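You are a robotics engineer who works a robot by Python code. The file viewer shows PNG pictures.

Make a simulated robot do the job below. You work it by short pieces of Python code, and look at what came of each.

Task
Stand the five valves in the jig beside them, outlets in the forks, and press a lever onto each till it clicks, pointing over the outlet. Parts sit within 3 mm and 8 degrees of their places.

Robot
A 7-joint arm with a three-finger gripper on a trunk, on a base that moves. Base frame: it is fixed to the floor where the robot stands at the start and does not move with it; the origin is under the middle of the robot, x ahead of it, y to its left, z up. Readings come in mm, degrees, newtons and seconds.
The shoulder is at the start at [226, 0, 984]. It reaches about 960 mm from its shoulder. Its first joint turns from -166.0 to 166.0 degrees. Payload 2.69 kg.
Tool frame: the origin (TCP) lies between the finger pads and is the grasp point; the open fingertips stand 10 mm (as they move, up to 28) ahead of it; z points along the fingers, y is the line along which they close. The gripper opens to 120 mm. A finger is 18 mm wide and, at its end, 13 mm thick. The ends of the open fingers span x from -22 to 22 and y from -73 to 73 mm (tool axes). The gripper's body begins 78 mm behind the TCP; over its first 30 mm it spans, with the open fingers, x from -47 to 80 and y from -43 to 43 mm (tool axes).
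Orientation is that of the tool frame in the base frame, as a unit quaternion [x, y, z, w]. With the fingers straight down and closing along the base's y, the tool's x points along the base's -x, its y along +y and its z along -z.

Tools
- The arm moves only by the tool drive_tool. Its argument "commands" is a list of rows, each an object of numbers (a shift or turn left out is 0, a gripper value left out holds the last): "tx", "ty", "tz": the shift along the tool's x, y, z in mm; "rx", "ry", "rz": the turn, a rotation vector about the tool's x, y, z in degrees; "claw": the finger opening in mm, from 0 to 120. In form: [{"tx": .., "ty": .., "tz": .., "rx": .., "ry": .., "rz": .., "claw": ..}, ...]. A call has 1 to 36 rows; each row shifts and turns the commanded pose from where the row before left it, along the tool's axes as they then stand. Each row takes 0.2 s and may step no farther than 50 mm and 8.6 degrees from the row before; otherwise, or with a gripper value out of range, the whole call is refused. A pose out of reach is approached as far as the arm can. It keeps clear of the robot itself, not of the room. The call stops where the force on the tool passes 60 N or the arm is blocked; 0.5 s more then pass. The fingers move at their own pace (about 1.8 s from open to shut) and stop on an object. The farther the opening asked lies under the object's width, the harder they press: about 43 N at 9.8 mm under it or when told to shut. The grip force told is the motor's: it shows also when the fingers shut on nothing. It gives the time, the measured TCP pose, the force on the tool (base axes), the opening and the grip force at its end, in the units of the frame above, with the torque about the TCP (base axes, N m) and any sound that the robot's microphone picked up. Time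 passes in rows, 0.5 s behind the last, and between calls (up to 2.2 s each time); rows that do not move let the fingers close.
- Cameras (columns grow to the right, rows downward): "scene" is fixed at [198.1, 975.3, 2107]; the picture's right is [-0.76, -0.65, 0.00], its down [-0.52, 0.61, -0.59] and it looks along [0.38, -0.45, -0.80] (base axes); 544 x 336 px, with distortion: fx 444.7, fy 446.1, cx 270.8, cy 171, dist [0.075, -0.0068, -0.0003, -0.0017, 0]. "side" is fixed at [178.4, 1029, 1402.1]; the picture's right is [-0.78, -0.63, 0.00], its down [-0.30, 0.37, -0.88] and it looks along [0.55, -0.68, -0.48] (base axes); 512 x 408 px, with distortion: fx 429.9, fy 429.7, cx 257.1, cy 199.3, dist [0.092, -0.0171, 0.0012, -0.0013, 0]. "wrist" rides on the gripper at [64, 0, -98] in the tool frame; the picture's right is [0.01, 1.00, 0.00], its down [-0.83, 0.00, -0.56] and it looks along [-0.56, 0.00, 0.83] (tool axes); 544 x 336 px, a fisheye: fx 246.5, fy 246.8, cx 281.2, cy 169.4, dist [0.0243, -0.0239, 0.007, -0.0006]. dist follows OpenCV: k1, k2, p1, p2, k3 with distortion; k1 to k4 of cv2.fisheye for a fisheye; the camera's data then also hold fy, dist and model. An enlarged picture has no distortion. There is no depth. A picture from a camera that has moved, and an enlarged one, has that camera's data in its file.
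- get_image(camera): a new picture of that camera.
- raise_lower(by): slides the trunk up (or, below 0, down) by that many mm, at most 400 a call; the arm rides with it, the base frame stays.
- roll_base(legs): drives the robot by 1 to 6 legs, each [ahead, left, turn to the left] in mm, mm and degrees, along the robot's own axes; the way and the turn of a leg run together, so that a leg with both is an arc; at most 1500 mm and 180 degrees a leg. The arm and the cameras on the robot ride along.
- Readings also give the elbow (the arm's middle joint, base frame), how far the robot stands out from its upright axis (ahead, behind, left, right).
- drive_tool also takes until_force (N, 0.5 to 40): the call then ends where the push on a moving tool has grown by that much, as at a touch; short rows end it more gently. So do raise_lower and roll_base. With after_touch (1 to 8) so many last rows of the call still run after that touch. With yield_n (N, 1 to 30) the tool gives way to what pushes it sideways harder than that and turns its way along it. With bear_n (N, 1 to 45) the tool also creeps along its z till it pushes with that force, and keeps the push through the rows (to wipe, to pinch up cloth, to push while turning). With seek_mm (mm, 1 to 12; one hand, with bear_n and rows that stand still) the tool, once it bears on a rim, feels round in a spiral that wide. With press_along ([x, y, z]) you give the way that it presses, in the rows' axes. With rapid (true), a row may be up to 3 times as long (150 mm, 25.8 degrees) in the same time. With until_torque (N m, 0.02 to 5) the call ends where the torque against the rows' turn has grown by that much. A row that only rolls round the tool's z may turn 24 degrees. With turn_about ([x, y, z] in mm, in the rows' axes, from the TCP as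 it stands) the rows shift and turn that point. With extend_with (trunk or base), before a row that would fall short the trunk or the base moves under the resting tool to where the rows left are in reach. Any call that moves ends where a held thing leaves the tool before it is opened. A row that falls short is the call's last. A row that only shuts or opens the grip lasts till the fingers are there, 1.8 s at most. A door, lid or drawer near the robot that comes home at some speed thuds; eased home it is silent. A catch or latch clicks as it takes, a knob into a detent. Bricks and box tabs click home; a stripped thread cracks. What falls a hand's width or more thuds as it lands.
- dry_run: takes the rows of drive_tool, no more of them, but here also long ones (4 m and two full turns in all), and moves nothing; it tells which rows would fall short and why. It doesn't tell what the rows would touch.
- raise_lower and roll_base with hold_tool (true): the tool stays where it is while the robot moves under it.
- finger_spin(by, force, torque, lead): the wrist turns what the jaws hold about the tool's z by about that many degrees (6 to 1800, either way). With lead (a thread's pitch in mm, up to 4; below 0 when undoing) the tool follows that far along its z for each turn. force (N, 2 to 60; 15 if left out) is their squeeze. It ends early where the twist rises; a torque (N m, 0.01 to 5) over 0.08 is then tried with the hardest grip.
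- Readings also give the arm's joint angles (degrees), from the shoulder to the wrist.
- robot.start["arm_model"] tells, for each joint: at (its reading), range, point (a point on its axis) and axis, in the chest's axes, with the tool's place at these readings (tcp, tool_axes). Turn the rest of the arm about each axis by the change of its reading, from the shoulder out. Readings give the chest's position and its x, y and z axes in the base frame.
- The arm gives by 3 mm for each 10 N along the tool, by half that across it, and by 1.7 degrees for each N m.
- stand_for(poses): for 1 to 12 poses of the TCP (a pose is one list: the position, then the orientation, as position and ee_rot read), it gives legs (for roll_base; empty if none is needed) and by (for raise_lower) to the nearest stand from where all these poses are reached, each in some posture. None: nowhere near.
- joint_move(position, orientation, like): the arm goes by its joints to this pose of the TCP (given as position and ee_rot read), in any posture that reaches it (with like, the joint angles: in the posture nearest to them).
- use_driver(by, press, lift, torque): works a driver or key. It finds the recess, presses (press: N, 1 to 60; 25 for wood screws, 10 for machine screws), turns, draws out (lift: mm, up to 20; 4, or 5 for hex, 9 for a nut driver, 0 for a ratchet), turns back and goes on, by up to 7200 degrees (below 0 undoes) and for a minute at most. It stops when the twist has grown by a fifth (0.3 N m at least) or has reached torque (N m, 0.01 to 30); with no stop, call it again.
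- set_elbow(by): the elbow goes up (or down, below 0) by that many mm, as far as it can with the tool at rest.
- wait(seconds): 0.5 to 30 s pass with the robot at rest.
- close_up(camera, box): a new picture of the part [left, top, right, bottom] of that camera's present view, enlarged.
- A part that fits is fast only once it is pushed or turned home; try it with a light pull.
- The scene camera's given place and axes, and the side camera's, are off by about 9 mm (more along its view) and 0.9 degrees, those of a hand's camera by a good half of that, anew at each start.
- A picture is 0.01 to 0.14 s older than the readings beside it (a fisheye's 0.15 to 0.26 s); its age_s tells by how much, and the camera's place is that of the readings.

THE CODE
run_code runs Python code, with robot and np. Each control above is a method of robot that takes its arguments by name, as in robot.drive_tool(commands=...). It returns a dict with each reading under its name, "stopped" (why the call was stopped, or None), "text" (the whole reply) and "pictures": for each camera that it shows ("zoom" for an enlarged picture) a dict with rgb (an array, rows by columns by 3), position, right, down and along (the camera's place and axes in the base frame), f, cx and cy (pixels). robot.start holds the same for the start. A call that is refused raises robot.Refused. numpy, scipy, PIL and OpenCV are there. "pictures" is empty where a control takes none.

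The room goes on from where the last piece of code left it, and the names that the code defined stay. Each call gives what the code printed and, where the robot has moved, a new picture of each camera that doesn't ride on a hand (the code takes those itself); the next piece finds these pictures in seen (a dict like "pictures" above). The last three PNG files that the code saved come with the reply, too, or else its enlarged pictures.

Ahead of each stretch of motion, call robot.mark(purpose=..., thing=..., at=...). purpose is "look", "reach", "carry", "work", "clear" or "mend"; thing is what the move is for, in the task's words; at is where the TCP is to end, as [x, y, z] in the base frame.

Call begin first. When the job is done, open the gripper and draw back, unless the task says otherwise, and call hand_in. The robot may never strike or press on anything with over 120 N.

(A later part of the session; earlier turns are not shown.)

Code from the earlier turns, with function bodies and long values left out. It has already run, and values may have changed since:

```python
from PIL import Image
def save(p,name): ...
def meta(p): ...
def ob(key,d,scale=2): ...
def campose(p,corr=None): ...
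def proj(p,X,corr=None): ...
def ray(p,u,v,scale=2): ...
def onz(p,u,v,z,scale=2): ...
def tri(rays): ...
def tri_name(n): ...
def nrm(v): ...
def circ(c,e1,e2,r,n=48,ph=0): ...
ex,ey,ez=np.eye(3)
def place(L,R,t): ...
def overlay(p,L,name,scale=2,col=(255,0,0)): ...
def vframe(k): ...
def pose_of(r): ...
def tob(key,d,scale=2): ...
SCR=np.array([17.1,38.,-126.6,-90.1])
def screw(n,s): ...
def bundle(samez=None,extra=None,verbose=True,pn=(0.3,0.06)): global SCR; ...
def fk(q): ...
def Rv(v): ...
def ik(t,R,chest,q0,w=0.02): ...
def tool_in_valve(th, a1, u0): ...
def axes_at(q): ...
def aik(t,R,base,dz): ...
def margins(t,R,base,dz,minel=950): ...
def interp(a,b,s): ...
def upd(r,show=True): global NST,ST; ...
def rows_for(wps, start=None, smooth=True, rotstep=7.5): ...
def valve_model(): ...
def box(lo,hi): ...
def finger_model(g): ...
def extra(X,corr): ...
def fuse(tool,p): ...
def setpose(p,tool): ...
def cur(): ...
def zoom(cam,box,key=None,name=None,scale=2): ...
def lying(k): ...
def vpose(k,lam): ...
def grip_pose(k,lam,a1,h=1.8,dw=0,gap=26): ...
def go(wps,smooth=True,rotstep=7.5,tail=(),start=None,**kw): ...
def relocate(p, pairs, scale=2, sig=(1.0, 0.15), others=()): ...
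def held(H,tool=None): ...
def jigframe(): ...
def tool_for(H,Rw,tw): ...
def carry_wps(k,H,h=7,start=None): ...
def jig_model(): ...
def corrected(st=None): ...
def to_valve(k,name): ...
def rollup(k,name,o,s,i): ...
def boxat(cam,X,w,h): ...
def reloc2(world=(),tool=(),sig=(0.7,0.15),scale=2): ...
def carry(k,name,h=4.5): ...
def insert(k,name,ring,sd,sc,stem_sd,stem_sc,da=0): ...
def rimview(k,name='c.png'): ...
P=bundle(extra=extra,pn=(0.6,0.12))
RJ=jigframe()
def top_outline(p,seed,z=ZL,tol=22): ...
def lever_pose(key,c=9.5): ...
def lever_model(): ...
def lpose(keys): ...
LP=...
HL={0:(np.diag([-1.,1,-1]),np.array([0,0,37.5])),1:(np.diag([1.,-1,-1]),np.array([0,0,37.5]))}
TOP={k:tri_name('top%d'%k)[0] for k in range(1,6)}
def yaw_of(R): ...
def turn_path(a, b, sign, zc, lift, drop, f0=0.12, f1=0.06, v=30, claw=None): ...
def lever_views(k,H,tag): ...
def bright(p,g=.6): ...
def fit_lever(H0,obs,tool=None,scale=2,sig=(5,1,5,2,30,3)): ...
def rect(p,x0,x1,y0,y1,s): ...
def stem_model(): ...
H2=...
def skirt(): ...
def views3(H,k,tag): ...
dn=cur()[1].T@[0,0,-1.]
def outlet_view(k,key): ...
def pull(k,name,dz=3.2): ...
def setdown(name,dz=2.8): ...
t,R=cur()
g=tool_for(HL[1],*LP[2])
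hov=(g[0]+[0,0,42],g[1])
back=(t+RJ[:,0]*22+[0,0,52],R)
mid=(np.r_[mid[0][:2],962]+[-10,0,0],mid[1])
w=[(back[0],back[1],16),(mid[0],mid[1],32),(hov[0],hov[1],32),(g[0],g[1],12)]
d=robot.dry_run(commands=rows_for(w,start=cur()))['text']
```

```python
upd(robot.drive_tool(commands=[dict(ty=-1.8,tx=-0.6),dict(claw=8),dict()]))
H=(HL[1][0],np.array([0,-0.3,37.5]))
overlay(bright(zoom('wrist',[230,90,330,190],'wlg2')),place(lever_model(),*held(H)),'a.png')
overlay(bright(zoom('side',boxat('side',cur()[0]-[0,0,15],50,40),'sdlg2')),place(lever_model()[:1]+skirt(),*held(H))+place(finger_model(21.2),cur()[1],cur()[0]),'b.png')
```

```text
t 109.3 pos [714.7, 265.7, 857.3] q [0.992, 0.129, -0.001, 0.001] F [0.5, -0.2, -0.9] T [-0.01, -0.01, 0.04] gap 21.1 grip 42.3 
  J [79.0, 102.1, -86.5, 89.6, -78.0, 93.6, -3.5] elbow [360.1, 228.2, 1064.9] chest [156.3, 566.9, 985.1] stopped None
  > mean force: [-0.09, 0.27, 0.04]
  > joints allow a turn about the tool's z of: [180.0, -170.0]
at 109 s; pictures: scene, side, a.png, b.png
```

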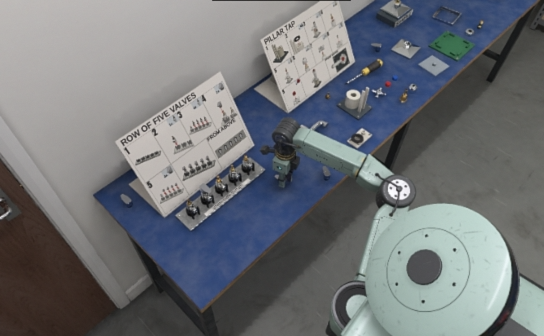

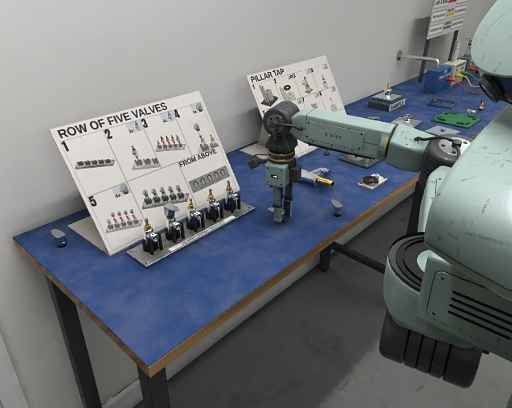

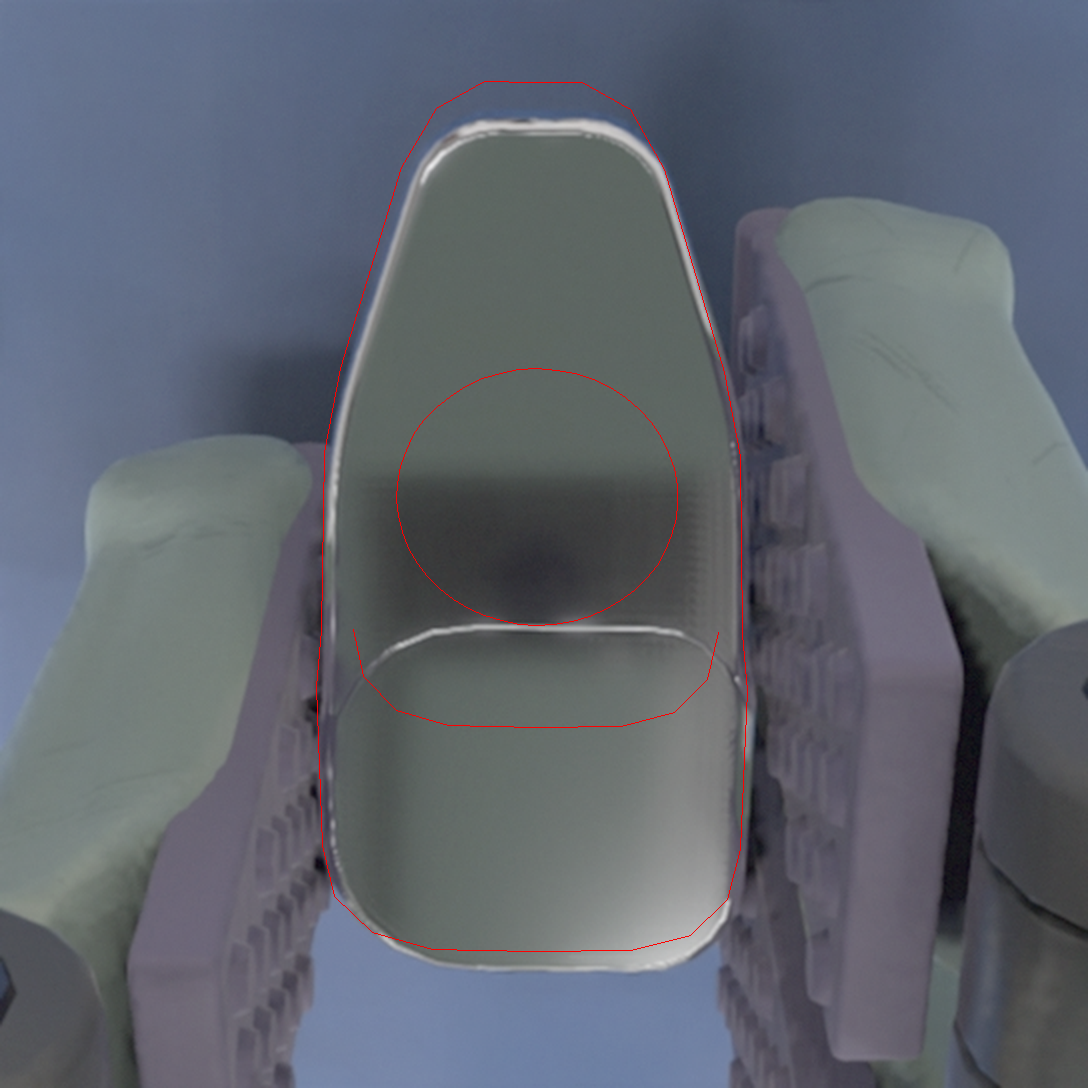

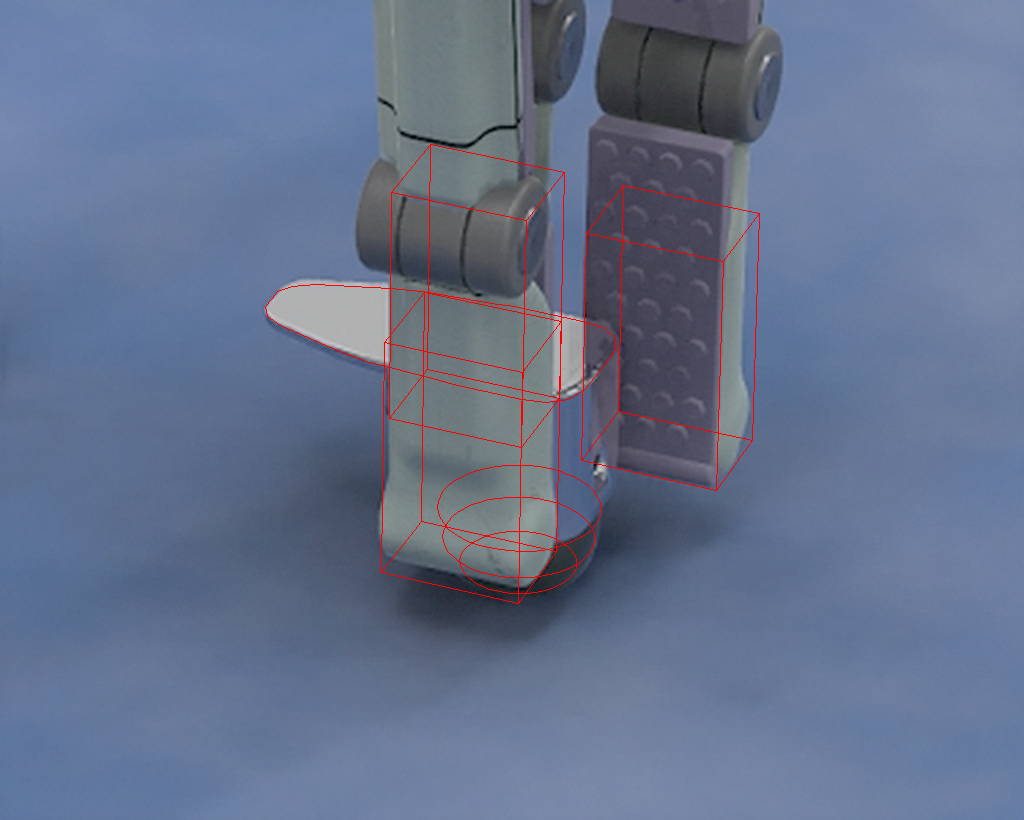

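```python
H,dt=fit_lever((HL[1][0],np.array([-1,0,37.9])),[('wlg2',(33.6,0,30.7),(540,123)),('wlg2',(-10.4,0,30.7),(540,968)),('wlg2',(10.4,0,30.7),(538,629))],sig=(3,1,.4,.3,.3,1))
print(H[1])
def carry_lever(k,H,name,sign,zc=968,h=4):
    b=tool_for(H,RJ,TOP[k]+[0,0,h]); w=turn_path(cur(),b,sign,zc,42,14,f1=0.02)
    rows=rows_for(w+[(b[0]-[0,0,32],b[1],40)],start=cur(),rotstep=8.4); d=robot.dry_run(commands=rows)['text']; print(len(rows),d)
    if 'every row' not in d: return
    robot.mark(purpose='carry',thing=name,at=list(b[0])); go(w,rotstep=8.4,tail=[dict()]); hover_views(k,H,'lh%d'%k)
def hover_views(k,H,tag):
    L=place(lever_model()[:1]+skirt(),*held(H))+sum([place(stem_model(),RJ,TOP[j])+[circ(P['r%d'%j],ex,ey,17.1)] for j in range(1,6)],[])
    overlay(bright(zoom('wrist',[185,10,375,200],'w'+tag)),L,'a.png')
    overlay(bright(zoom('side',boxat('side',TOP[k]+[0,0,10],36,29),'sd'+tag)),L,'b.png'); overlay(bright(zoom('scene',boxat('scene',TOP[k]+[0,0,50],80,50),'sc'+tag)),L,'c.png')
carry_lever(3,H,'second lever',+1)
```

```text
[-0.84  0.06  0.16  0.    0.17 -0.19  0.    0.    0.  ] [-0.1  0.6 -0.2  2.3  0.3 -2.7]
[-1.84  0.06 38.06]
24 every row is in reach
t 114.3 pos [862.6, 430.0, 950.2] q [0.04, 0.999, 0.001, 0.002] F [-0.4, 0.1, 0.5] T [0.01, -0.02, -0.04] gap 21.1 grip 42.5 
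  J [45.2, 104.0, -78.6, 62.6, -82.5, 106.1, -155.6] elbow [523.3, 345.9, 1082.5] chest [156.3, 567.0, 985.0] stopped None
  > joints allow a turn about the tool's z of: [330.0, -10.0]
  rows 24 err [ 0.1   0.43 -0.98] [ 0.06 -0.06 -0.  ]
at 114 s; pictures: scene, side, a.png, b.png, c.png
```

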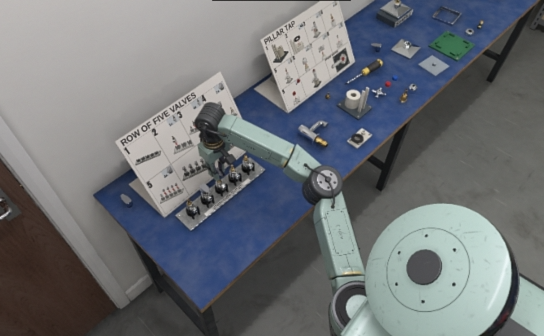

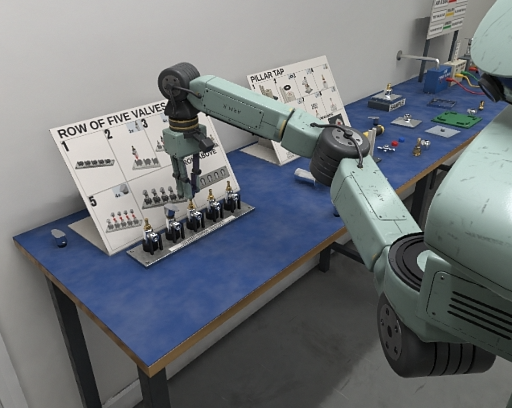

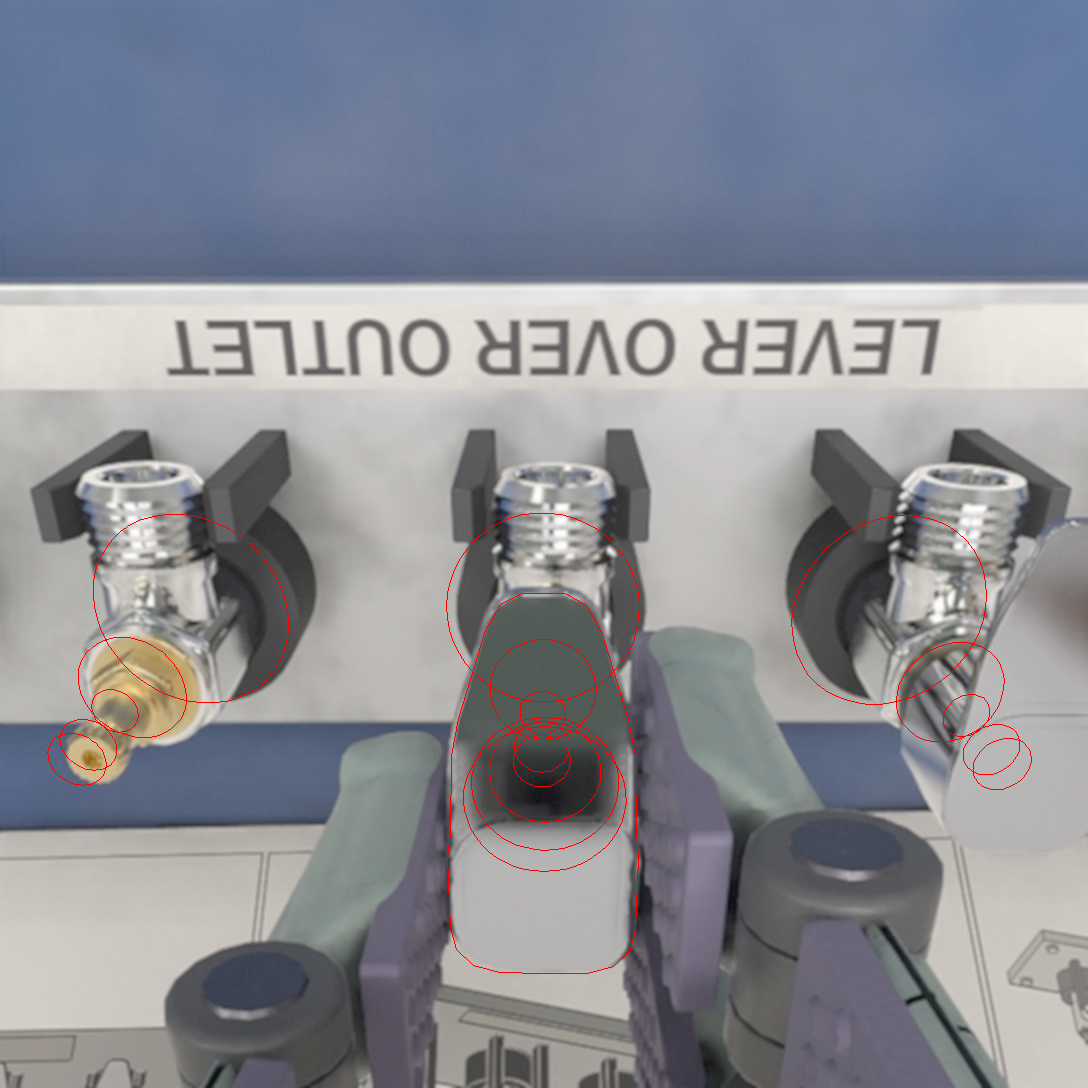

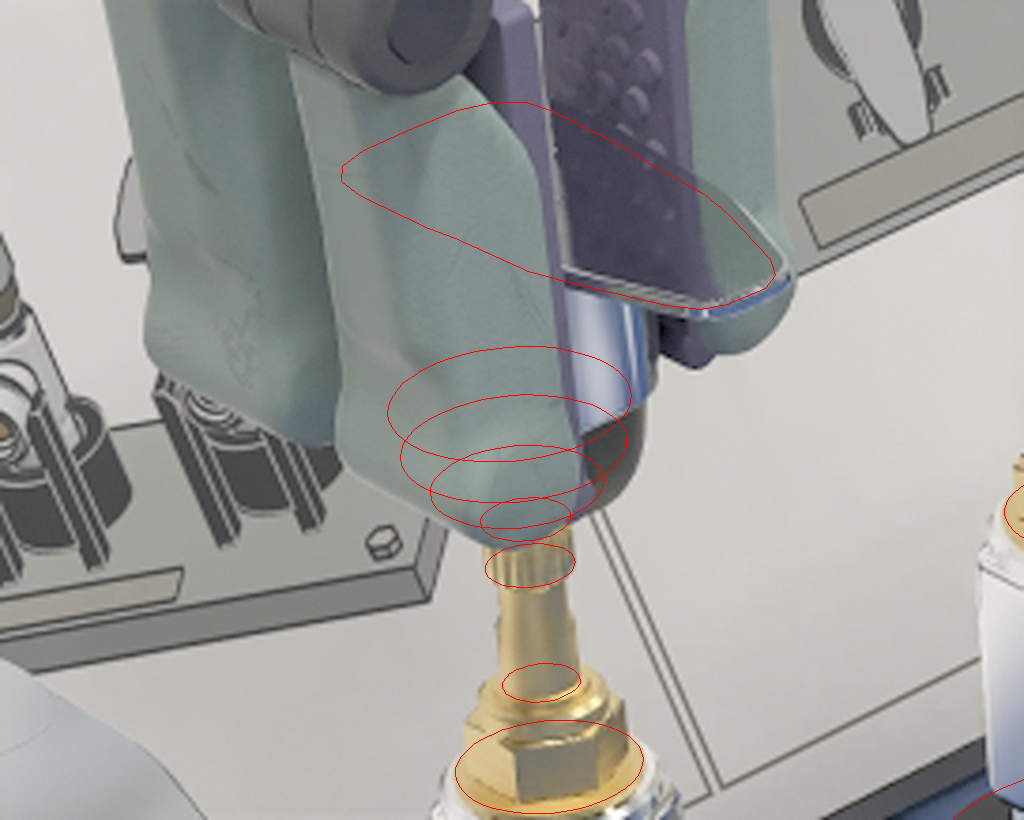

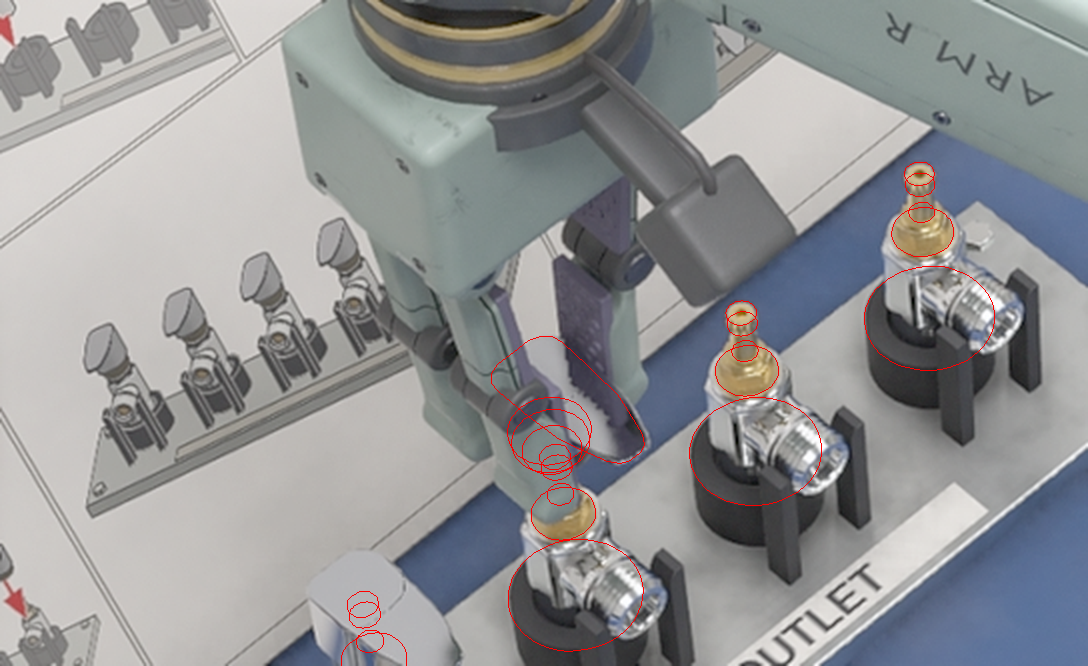

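```python
st=reloc2([('wlh3',TOP[4],(90,758))],[('sclh3',screw(n,SCR),uv) for n,uv in dict(A=(303,79),B=(404,165),C=(321,180),D=(419,265)).items()])
Rw,tw=held(H,st); m=Rw@[0,0,9]+tw-TOP[3]; print('mouth-stem',m,Rw[:,2]*100,yaw_of(Rw))
def lower_lever(k,H,name,st,m):
    t,R=st; t=t-m
    robot.mark(purpose='work',thing=name,at=list(t+[0,0,-14.5]))
    r=go([(t+[0,0,m[2]-3],R,3),(t+[0,0,2],R,3),(t+[0,0,-3],R,1.3),(t+[0,0,-10],R,2.5)],start=st,until_force=5)
    print('depth',held(H)[1]-TOP[k]); return r
m[:2]=(m[:2]+[0.1,-1.15])/2
r=lower_lever(3,H,'second lever',st,m)
hover_views(3,H,'lp3')
```

```text
shift [-0.02 -1.08  0.69 -0.1   0.11 -0.07] res [-1.  -0.3  0.   0.1 -0.   0.2  0.4 -0.1  0.8  0.1]
mouth-stem [ 0.06 -0.68 12.7 ] [  0.07   0.07 100.  ] 175.4794852963028
t 117.2 pos [863.2, 429.0, 928.2] q [0.041, 0.999, 0.001, 0.003] F [-0.3, 0.6, -1.2] T [-0.01, 0.0, 0.02] gap 21.1 grip 43.2 
  J [46.1, 102.2, -79.4, 64.8, -83.2, 104.4, -154.6] elbow [522.4, 340.1, 1067.6] chest [156.3, 566.9, 985.1] stopped None
  > joints allow a turn about the tool's z of: [330.0, -10.0]
  rows 13 err [ 0.92 -0.85  0.47] [ 0.1  -0.19 -0.04]
depth [  1.02  -0.55 -18.53]
at 117 s; pictures: scene, side, a.png, b.png, c.png
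```

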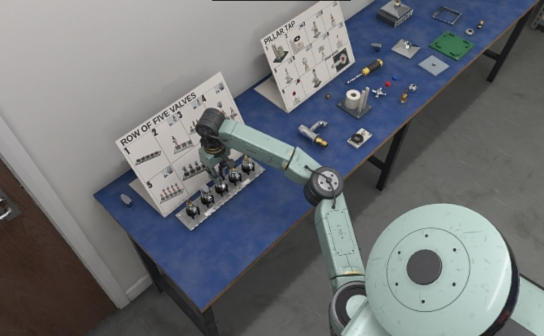

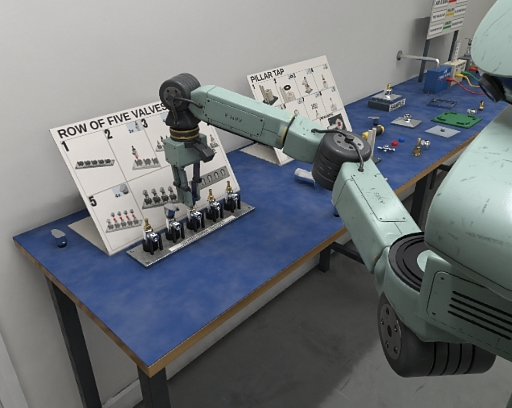

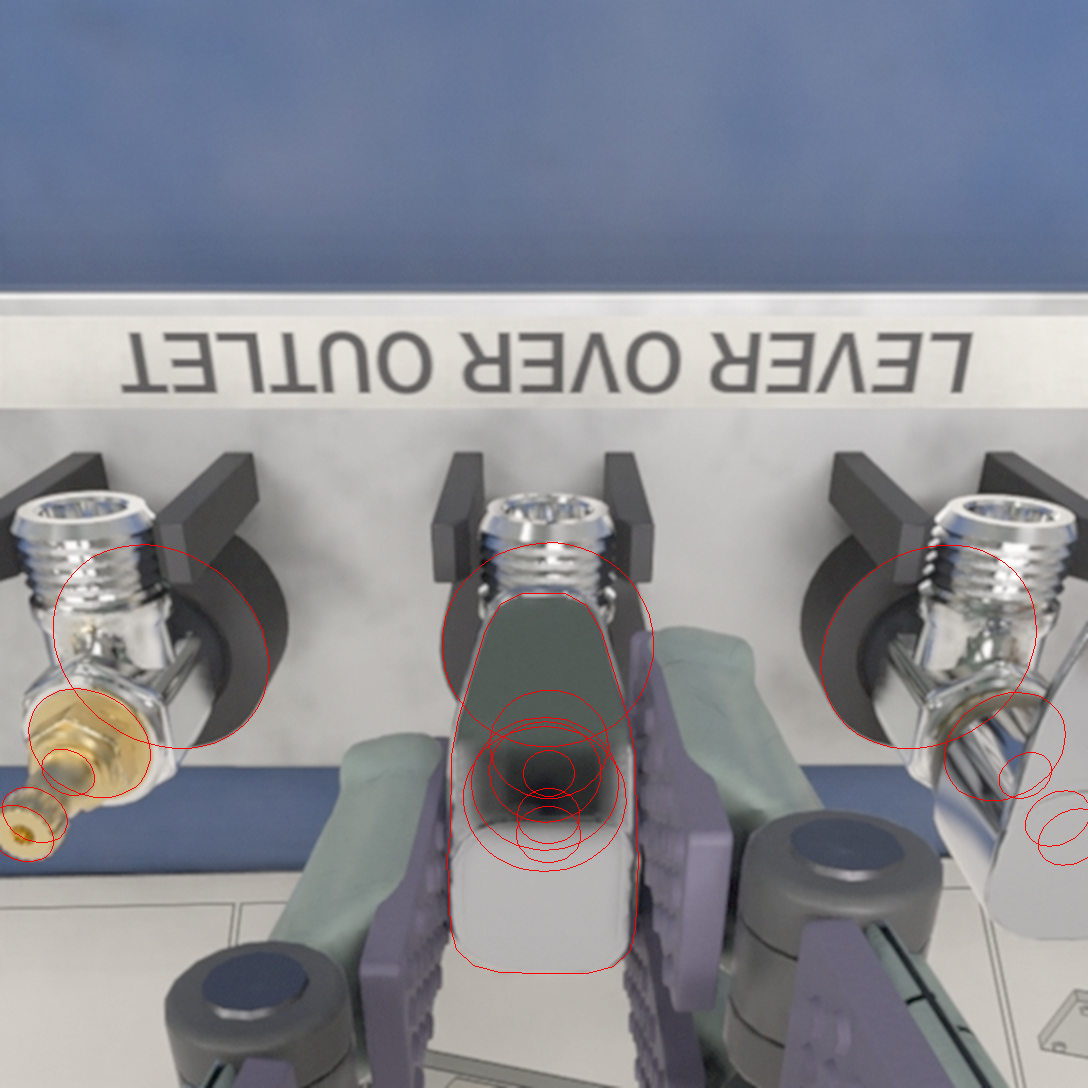

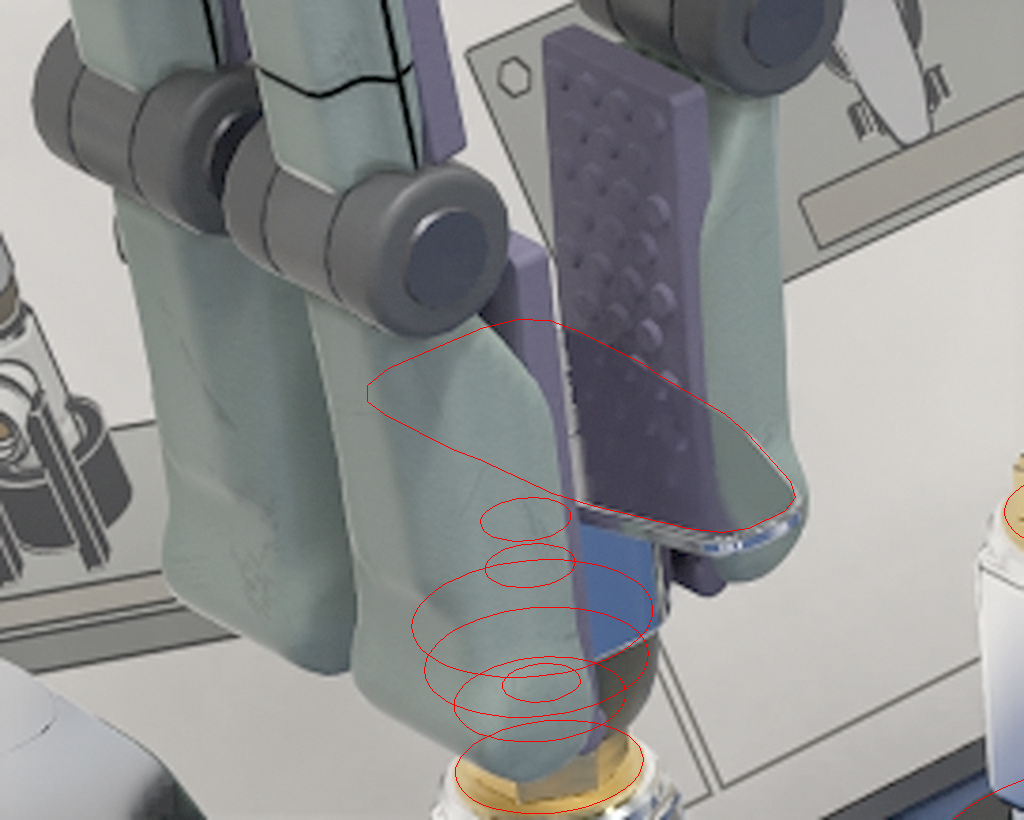

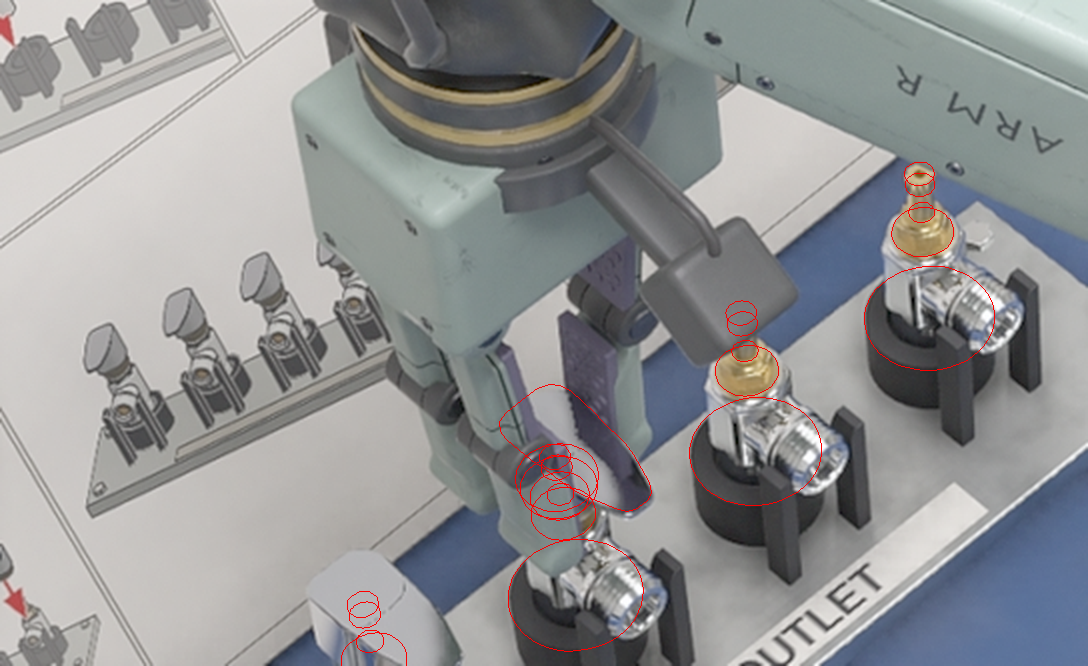

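```python
def press(k,H,name,n=6):
    robot.mark(purpose='work',thing=name,at=list(tool_for(H,RJ,TOP[k]-[0,0,23.4])[0]))
    d=cur()[1].T@[0,0,-2.0]
    r=upd(robot.drive_tool(commands=[dict(tx=float(d[0]),ty=float(d[1]),tz=float(d[2]))]*n,until_force=15))
    print('depth',held(H)[1]-TOP[k]); return r
r=press(3,H,'second lever',7)
```

```text
t 119.6 pos [862.5, 428.7, 921.4] q [0.041, 0.999, 0.0, 0.003] F [0.9, 0.3, 1.9] T [0.01, -0.05, 0.01] gap 21.1 grip 42.5 
  J [46.4, 101.7, -79.6, 65.6, -83.4, 103.8, -154.3] elbow [525.2, 340.0, 1065.1] chest [156.1, 566.9, 985.0] stopped stopped in row 7: the force on the tool changed by as much as was asked; the commanded pose now lies on the row's line, as far along as the tool got
  > joints allow a turn about the tool's z of: [330.0, -10.0]
  > heard: snap
  > stopped in row 7: the force on the tool changed by as much as was asked; the commanded pose now lies on the row's line, as far along as the tool got
depth [  0.24  -0.31 -25.08]
at 120 s; pictures: scene, side
```

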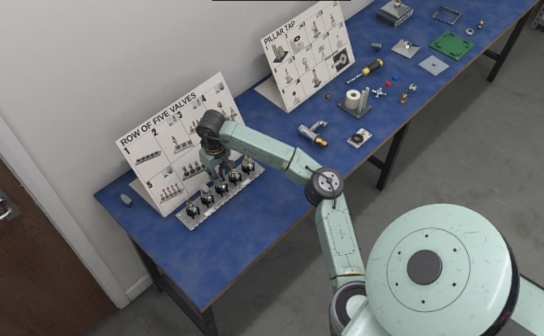

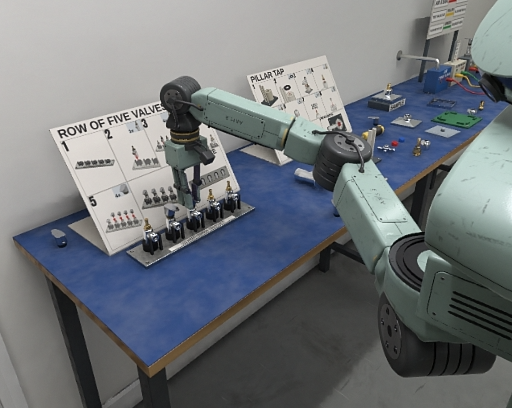

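```python
pull(3,'second lever')
g=tool_for(HL[0],*LP[3]); w=turn_path(cur(),g,0,955,34,42,f0=0.02,f1=0.03,v=36); w[-1]=(w[-1][0],w[-1][1],12)
print(robot.dry_run(commands=rows_for(w,start=cur()))['text'])
```

```text
t 120.4 pos [863.5, 429.7, 924.5] q [0.041, 0.999, 0.001, 0.001] F [0.0, 0.8, -1.6] T [0.02, 0.05, -0.01] gap 21.1 grip 42.7 
  J [46.2, 101.9, -79.6, 65.0, -83.3, 104.1, -154.6] elbow [522.1, 336.9, 1067.1] chest [156.3, 566.9, 985.0] stopped None
  > mean force: [-0.39, 0.48, -1.38]
  > joints allow a turn about the tool's z of: [330.0, -10.0]
  rows 4 err [ 1.08 -0.27 -1.  ] [ 0.07  0.26 -0.06]
every row is in reach
at 120 s; pictures: scene, side, a.png
```

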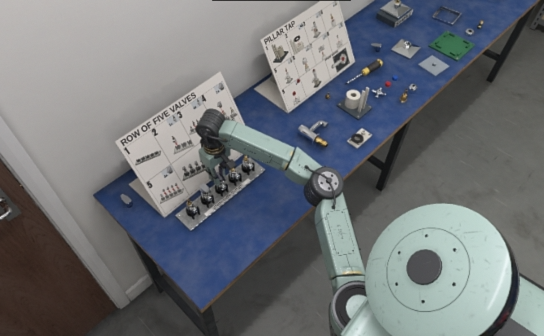

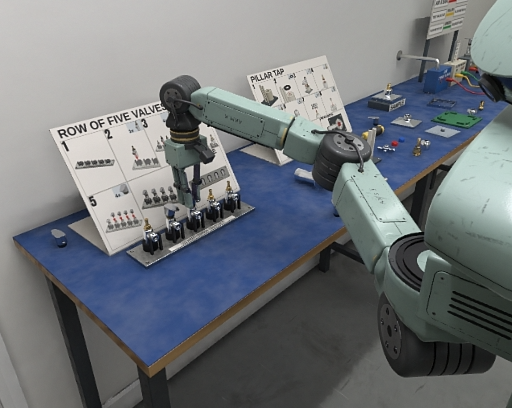

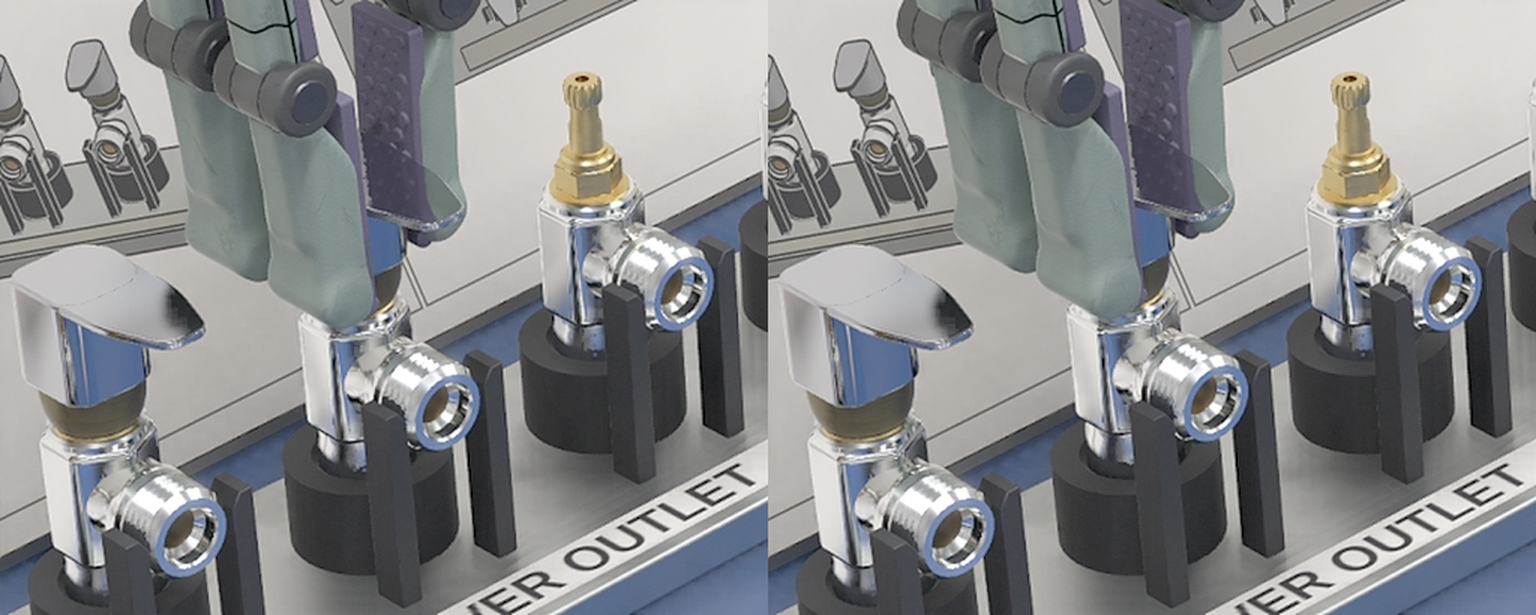

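```python
setdown('second lever',2.4)
g=tool_for(HL[0],*LP[3]); w=turn_path(cur(),g,0,955,36,42,f0=0.02,f1=0.03,v=36); w[-1]=(w[-1][0],w[-1][1],12); w[2][0][2]=935
robot.mark(purpose='reach',thing='third lever',at=list(g[0])); go(w,tail=[dict()])
overlay(zoom('wrist',[210,80,350,220],'wl3'),place(lever_model(),*held(HL[0])),'a.png')
overlay(bright(zoom('side',boxat('side',TOP[3]+[0,0,-20],70,56),'sdd3')),place(lever_model()[:1]+skirt(),RJ,TOP[3]-[0,0,23.4]),'b.png')
```

```text
t 121.3 pos [862.0, 428.1, 921.1] q [0.042, 0.999, 0.002, 0.004] F [0.0, 0.8, -0.4] T [-0.02, -0.03, 0.01] gap 33.0 grip 0.0 
  J [46.6, 101.6, -79.6, 65.6, -83.4, 103.7, -154.4] elbow [524.6, 335.8, 1064.7] chest [156.3, 566.9, 985.1] stopped None
  > mean force: [0.05, 0.34, 0.14]
  > joints allow a turn about the tool's z of: [330.0, -10.0]
  rows 3 err [-0.89 -1.06 -0.36] [ 0.12 -0.25 -0.01]
t 125.7 pos [619.6, 150.5, 859.3] q [0.304, 0.953, 0.0, -0.002] F [-0.7, -0.2, 0.6] T [-0.05, 0.02, -0.03] gap 33.0 grip 0.0 
  J [93.9, 97.2, -81.3, 88.9, -82.8, 98.8, -148.6] elbow [268.1, 210.3, 1036.7] chest [156.5, 566.4, 985.4] stopped None
  > joints allow a turn about the tool's z of: [280.0, -20.0]
  rows 21 err [0.77 0.63 1.49] [ 0.03  0.22 -0.08]
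at 126 s; pictures: scene, side, a.png, b.png
```

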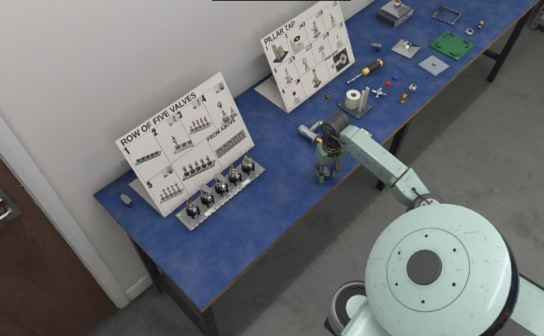

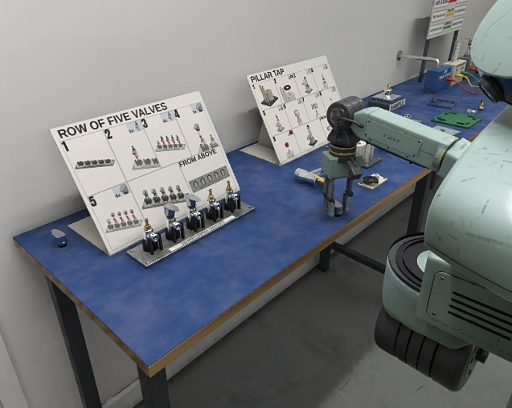

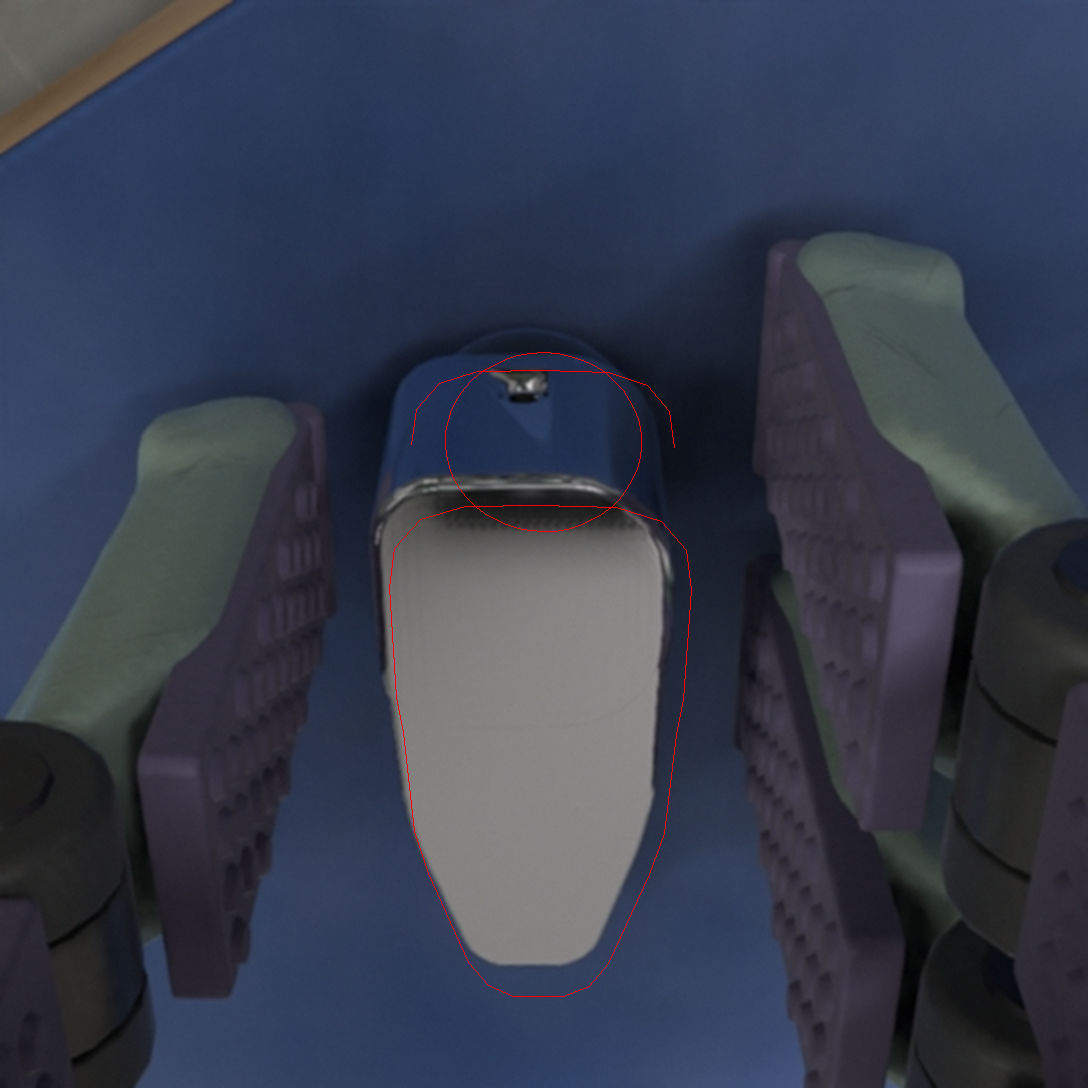

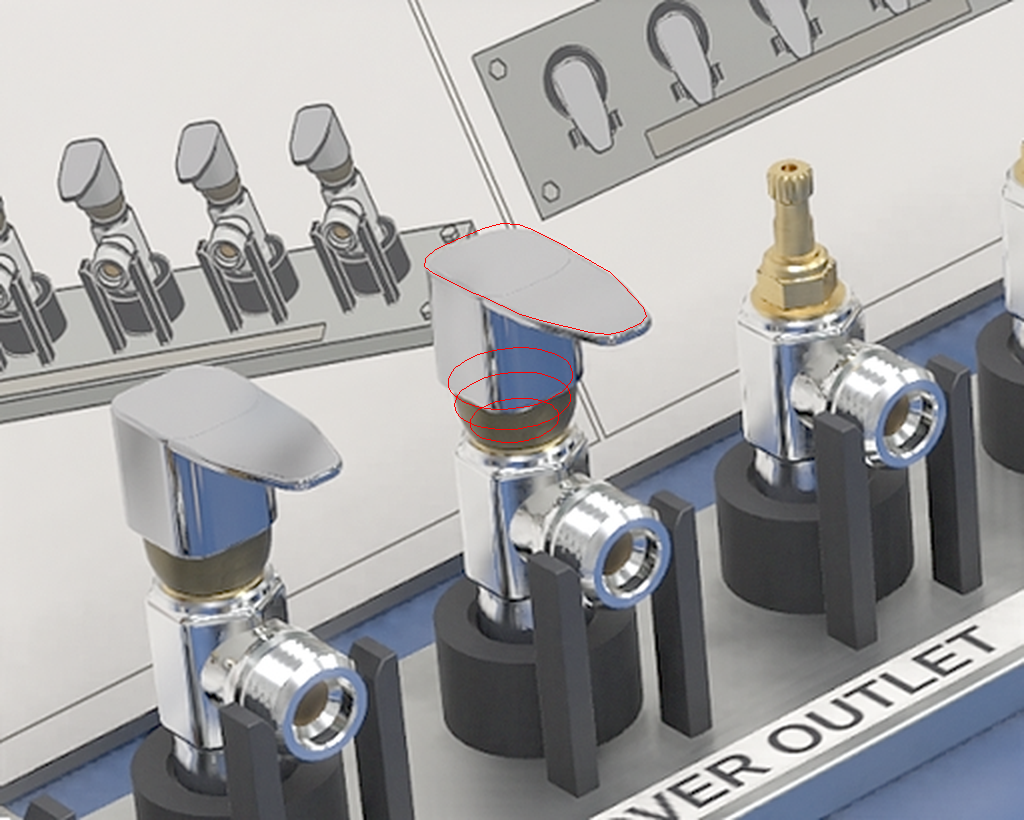

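```python
upd(robot.drive_tool(commands=[dict(ty=-0.9,tx=1.0,tz=1.4),dict(claw=8),dict()]))
H=(HL[0][0],np.array([0,-0.3,37.5]))
overlay(bright(zoom('wrist',[225,110,335,215],'wlg3')),place(lever_model(),*held(H)),'a.png')
overlay(bright(zoom('side',boxat('side',cur()[0]-[0,0,15],40,32),'sdlg3')),place(lever_model()[:1]+skirt(),*held(H))+place(finger_model(21.2),cur()[1],cur()[0]),'b.png'); print(cur()[0])
```

```text
t 127.0 pos [616.8, 149.4, 858.0] q [0.304, 0.953, 0.0, -0.002] F [0.4, -0.5, -0.4] T [0.01, -0.02, 0.0] gap 21.1 grip 43.5 
  J [94.2, 97.1, -81.4, 89.2, -82.9, 98.7, -148.6] elbow [265.6, 209.0, 1035.0] chest [156.5, 566.4, 985.4] stopped None
  > mean force: [-0.23, -0.13, 0.18]
  > joints allow a turn about the tool's z of: [280.0, -20.0]
[616.13 149.23 857.92]
at 127 s; pictures: scene, side, a.png, b.png
```

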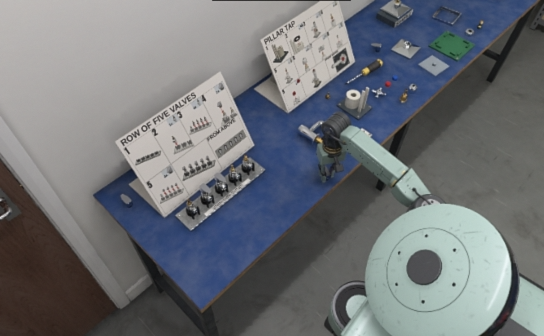

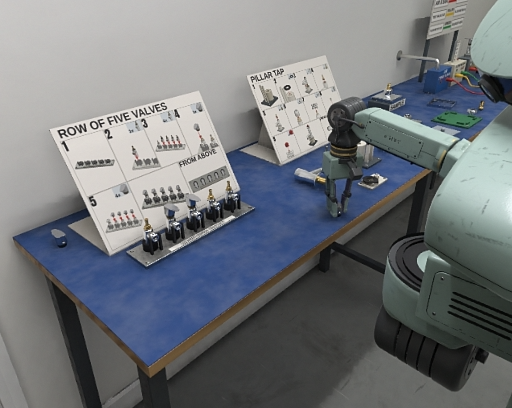

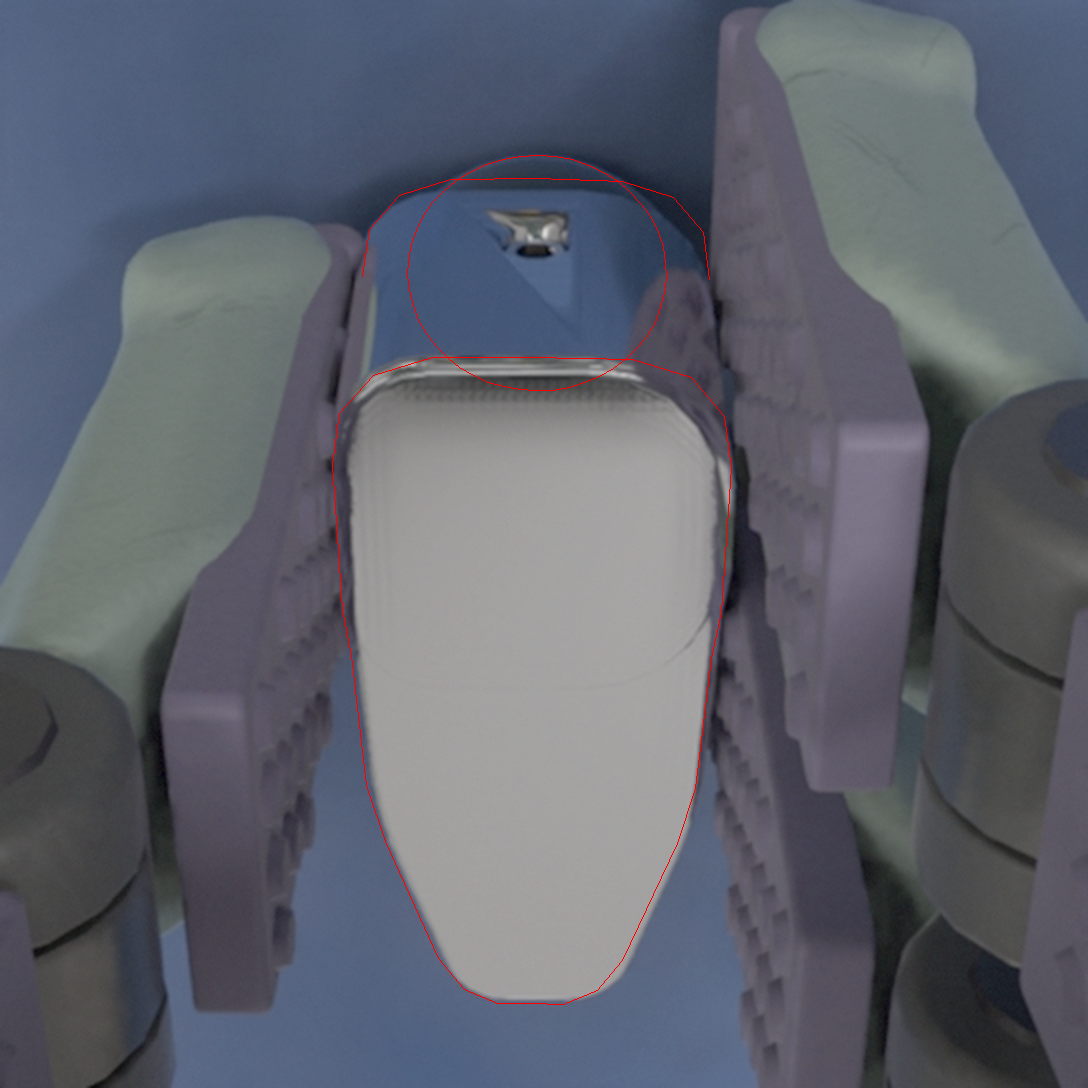

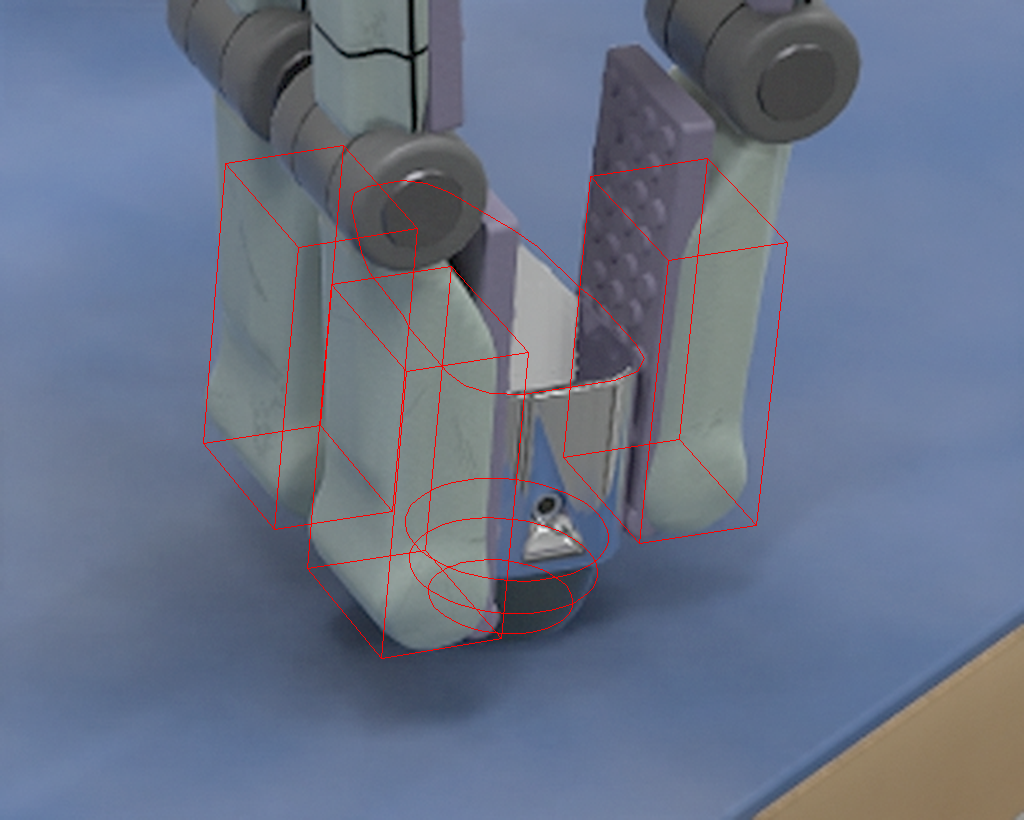

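```python
H,dt=fit_lever((HL[0][0],np.array([-.5,0,38.1])),[('wlg3',(33.6,0,30.7),(545,1002)),('wlg3',(-10.4,0,30.7),(531,363)),('wlg3',(10.4,0,30.7),(535,689)),('wlg3',(-10.6,0,8.5),(537,189))],sig=(3,1,.4,.3,.3,1))
print(H[1])
carry_lever(4,H,'third lever',-1)
```

```text
[-0.43 -0.14  0.39 -0.04 -0.03 -0.99  0.    0.    0.  ] [-0.6  0.5  0.2 -0.2  0.6  1.6 -0.2 -1.7]
[-0.93 -0.14 38.49]
24 every row is in reach
t 132.0 pos [861.4, 369.6, 950.3] q [0.999, -0.046, 0.001, 0.001] F [0.1, 0.0, 0.4] T [0.01, -0.01, -0.02] gap 21.1 grip 42.9 
  J [48.1, 113.9, -97.2, 57.4, -66.1, 96.8, 14.6] elbow [504.5, 343.9, 1130.0] chest [156.4, 566.3, 985.9] stopped None
  > joints allow a turn about the tool's z of: [160.0, -180.0]
  rows 24 err [ 0.88  2.81 -1.04] [-0.1  -0.06  0.13]
at 132 s; pictures: scene, side, a.png, b.png, c.png
```

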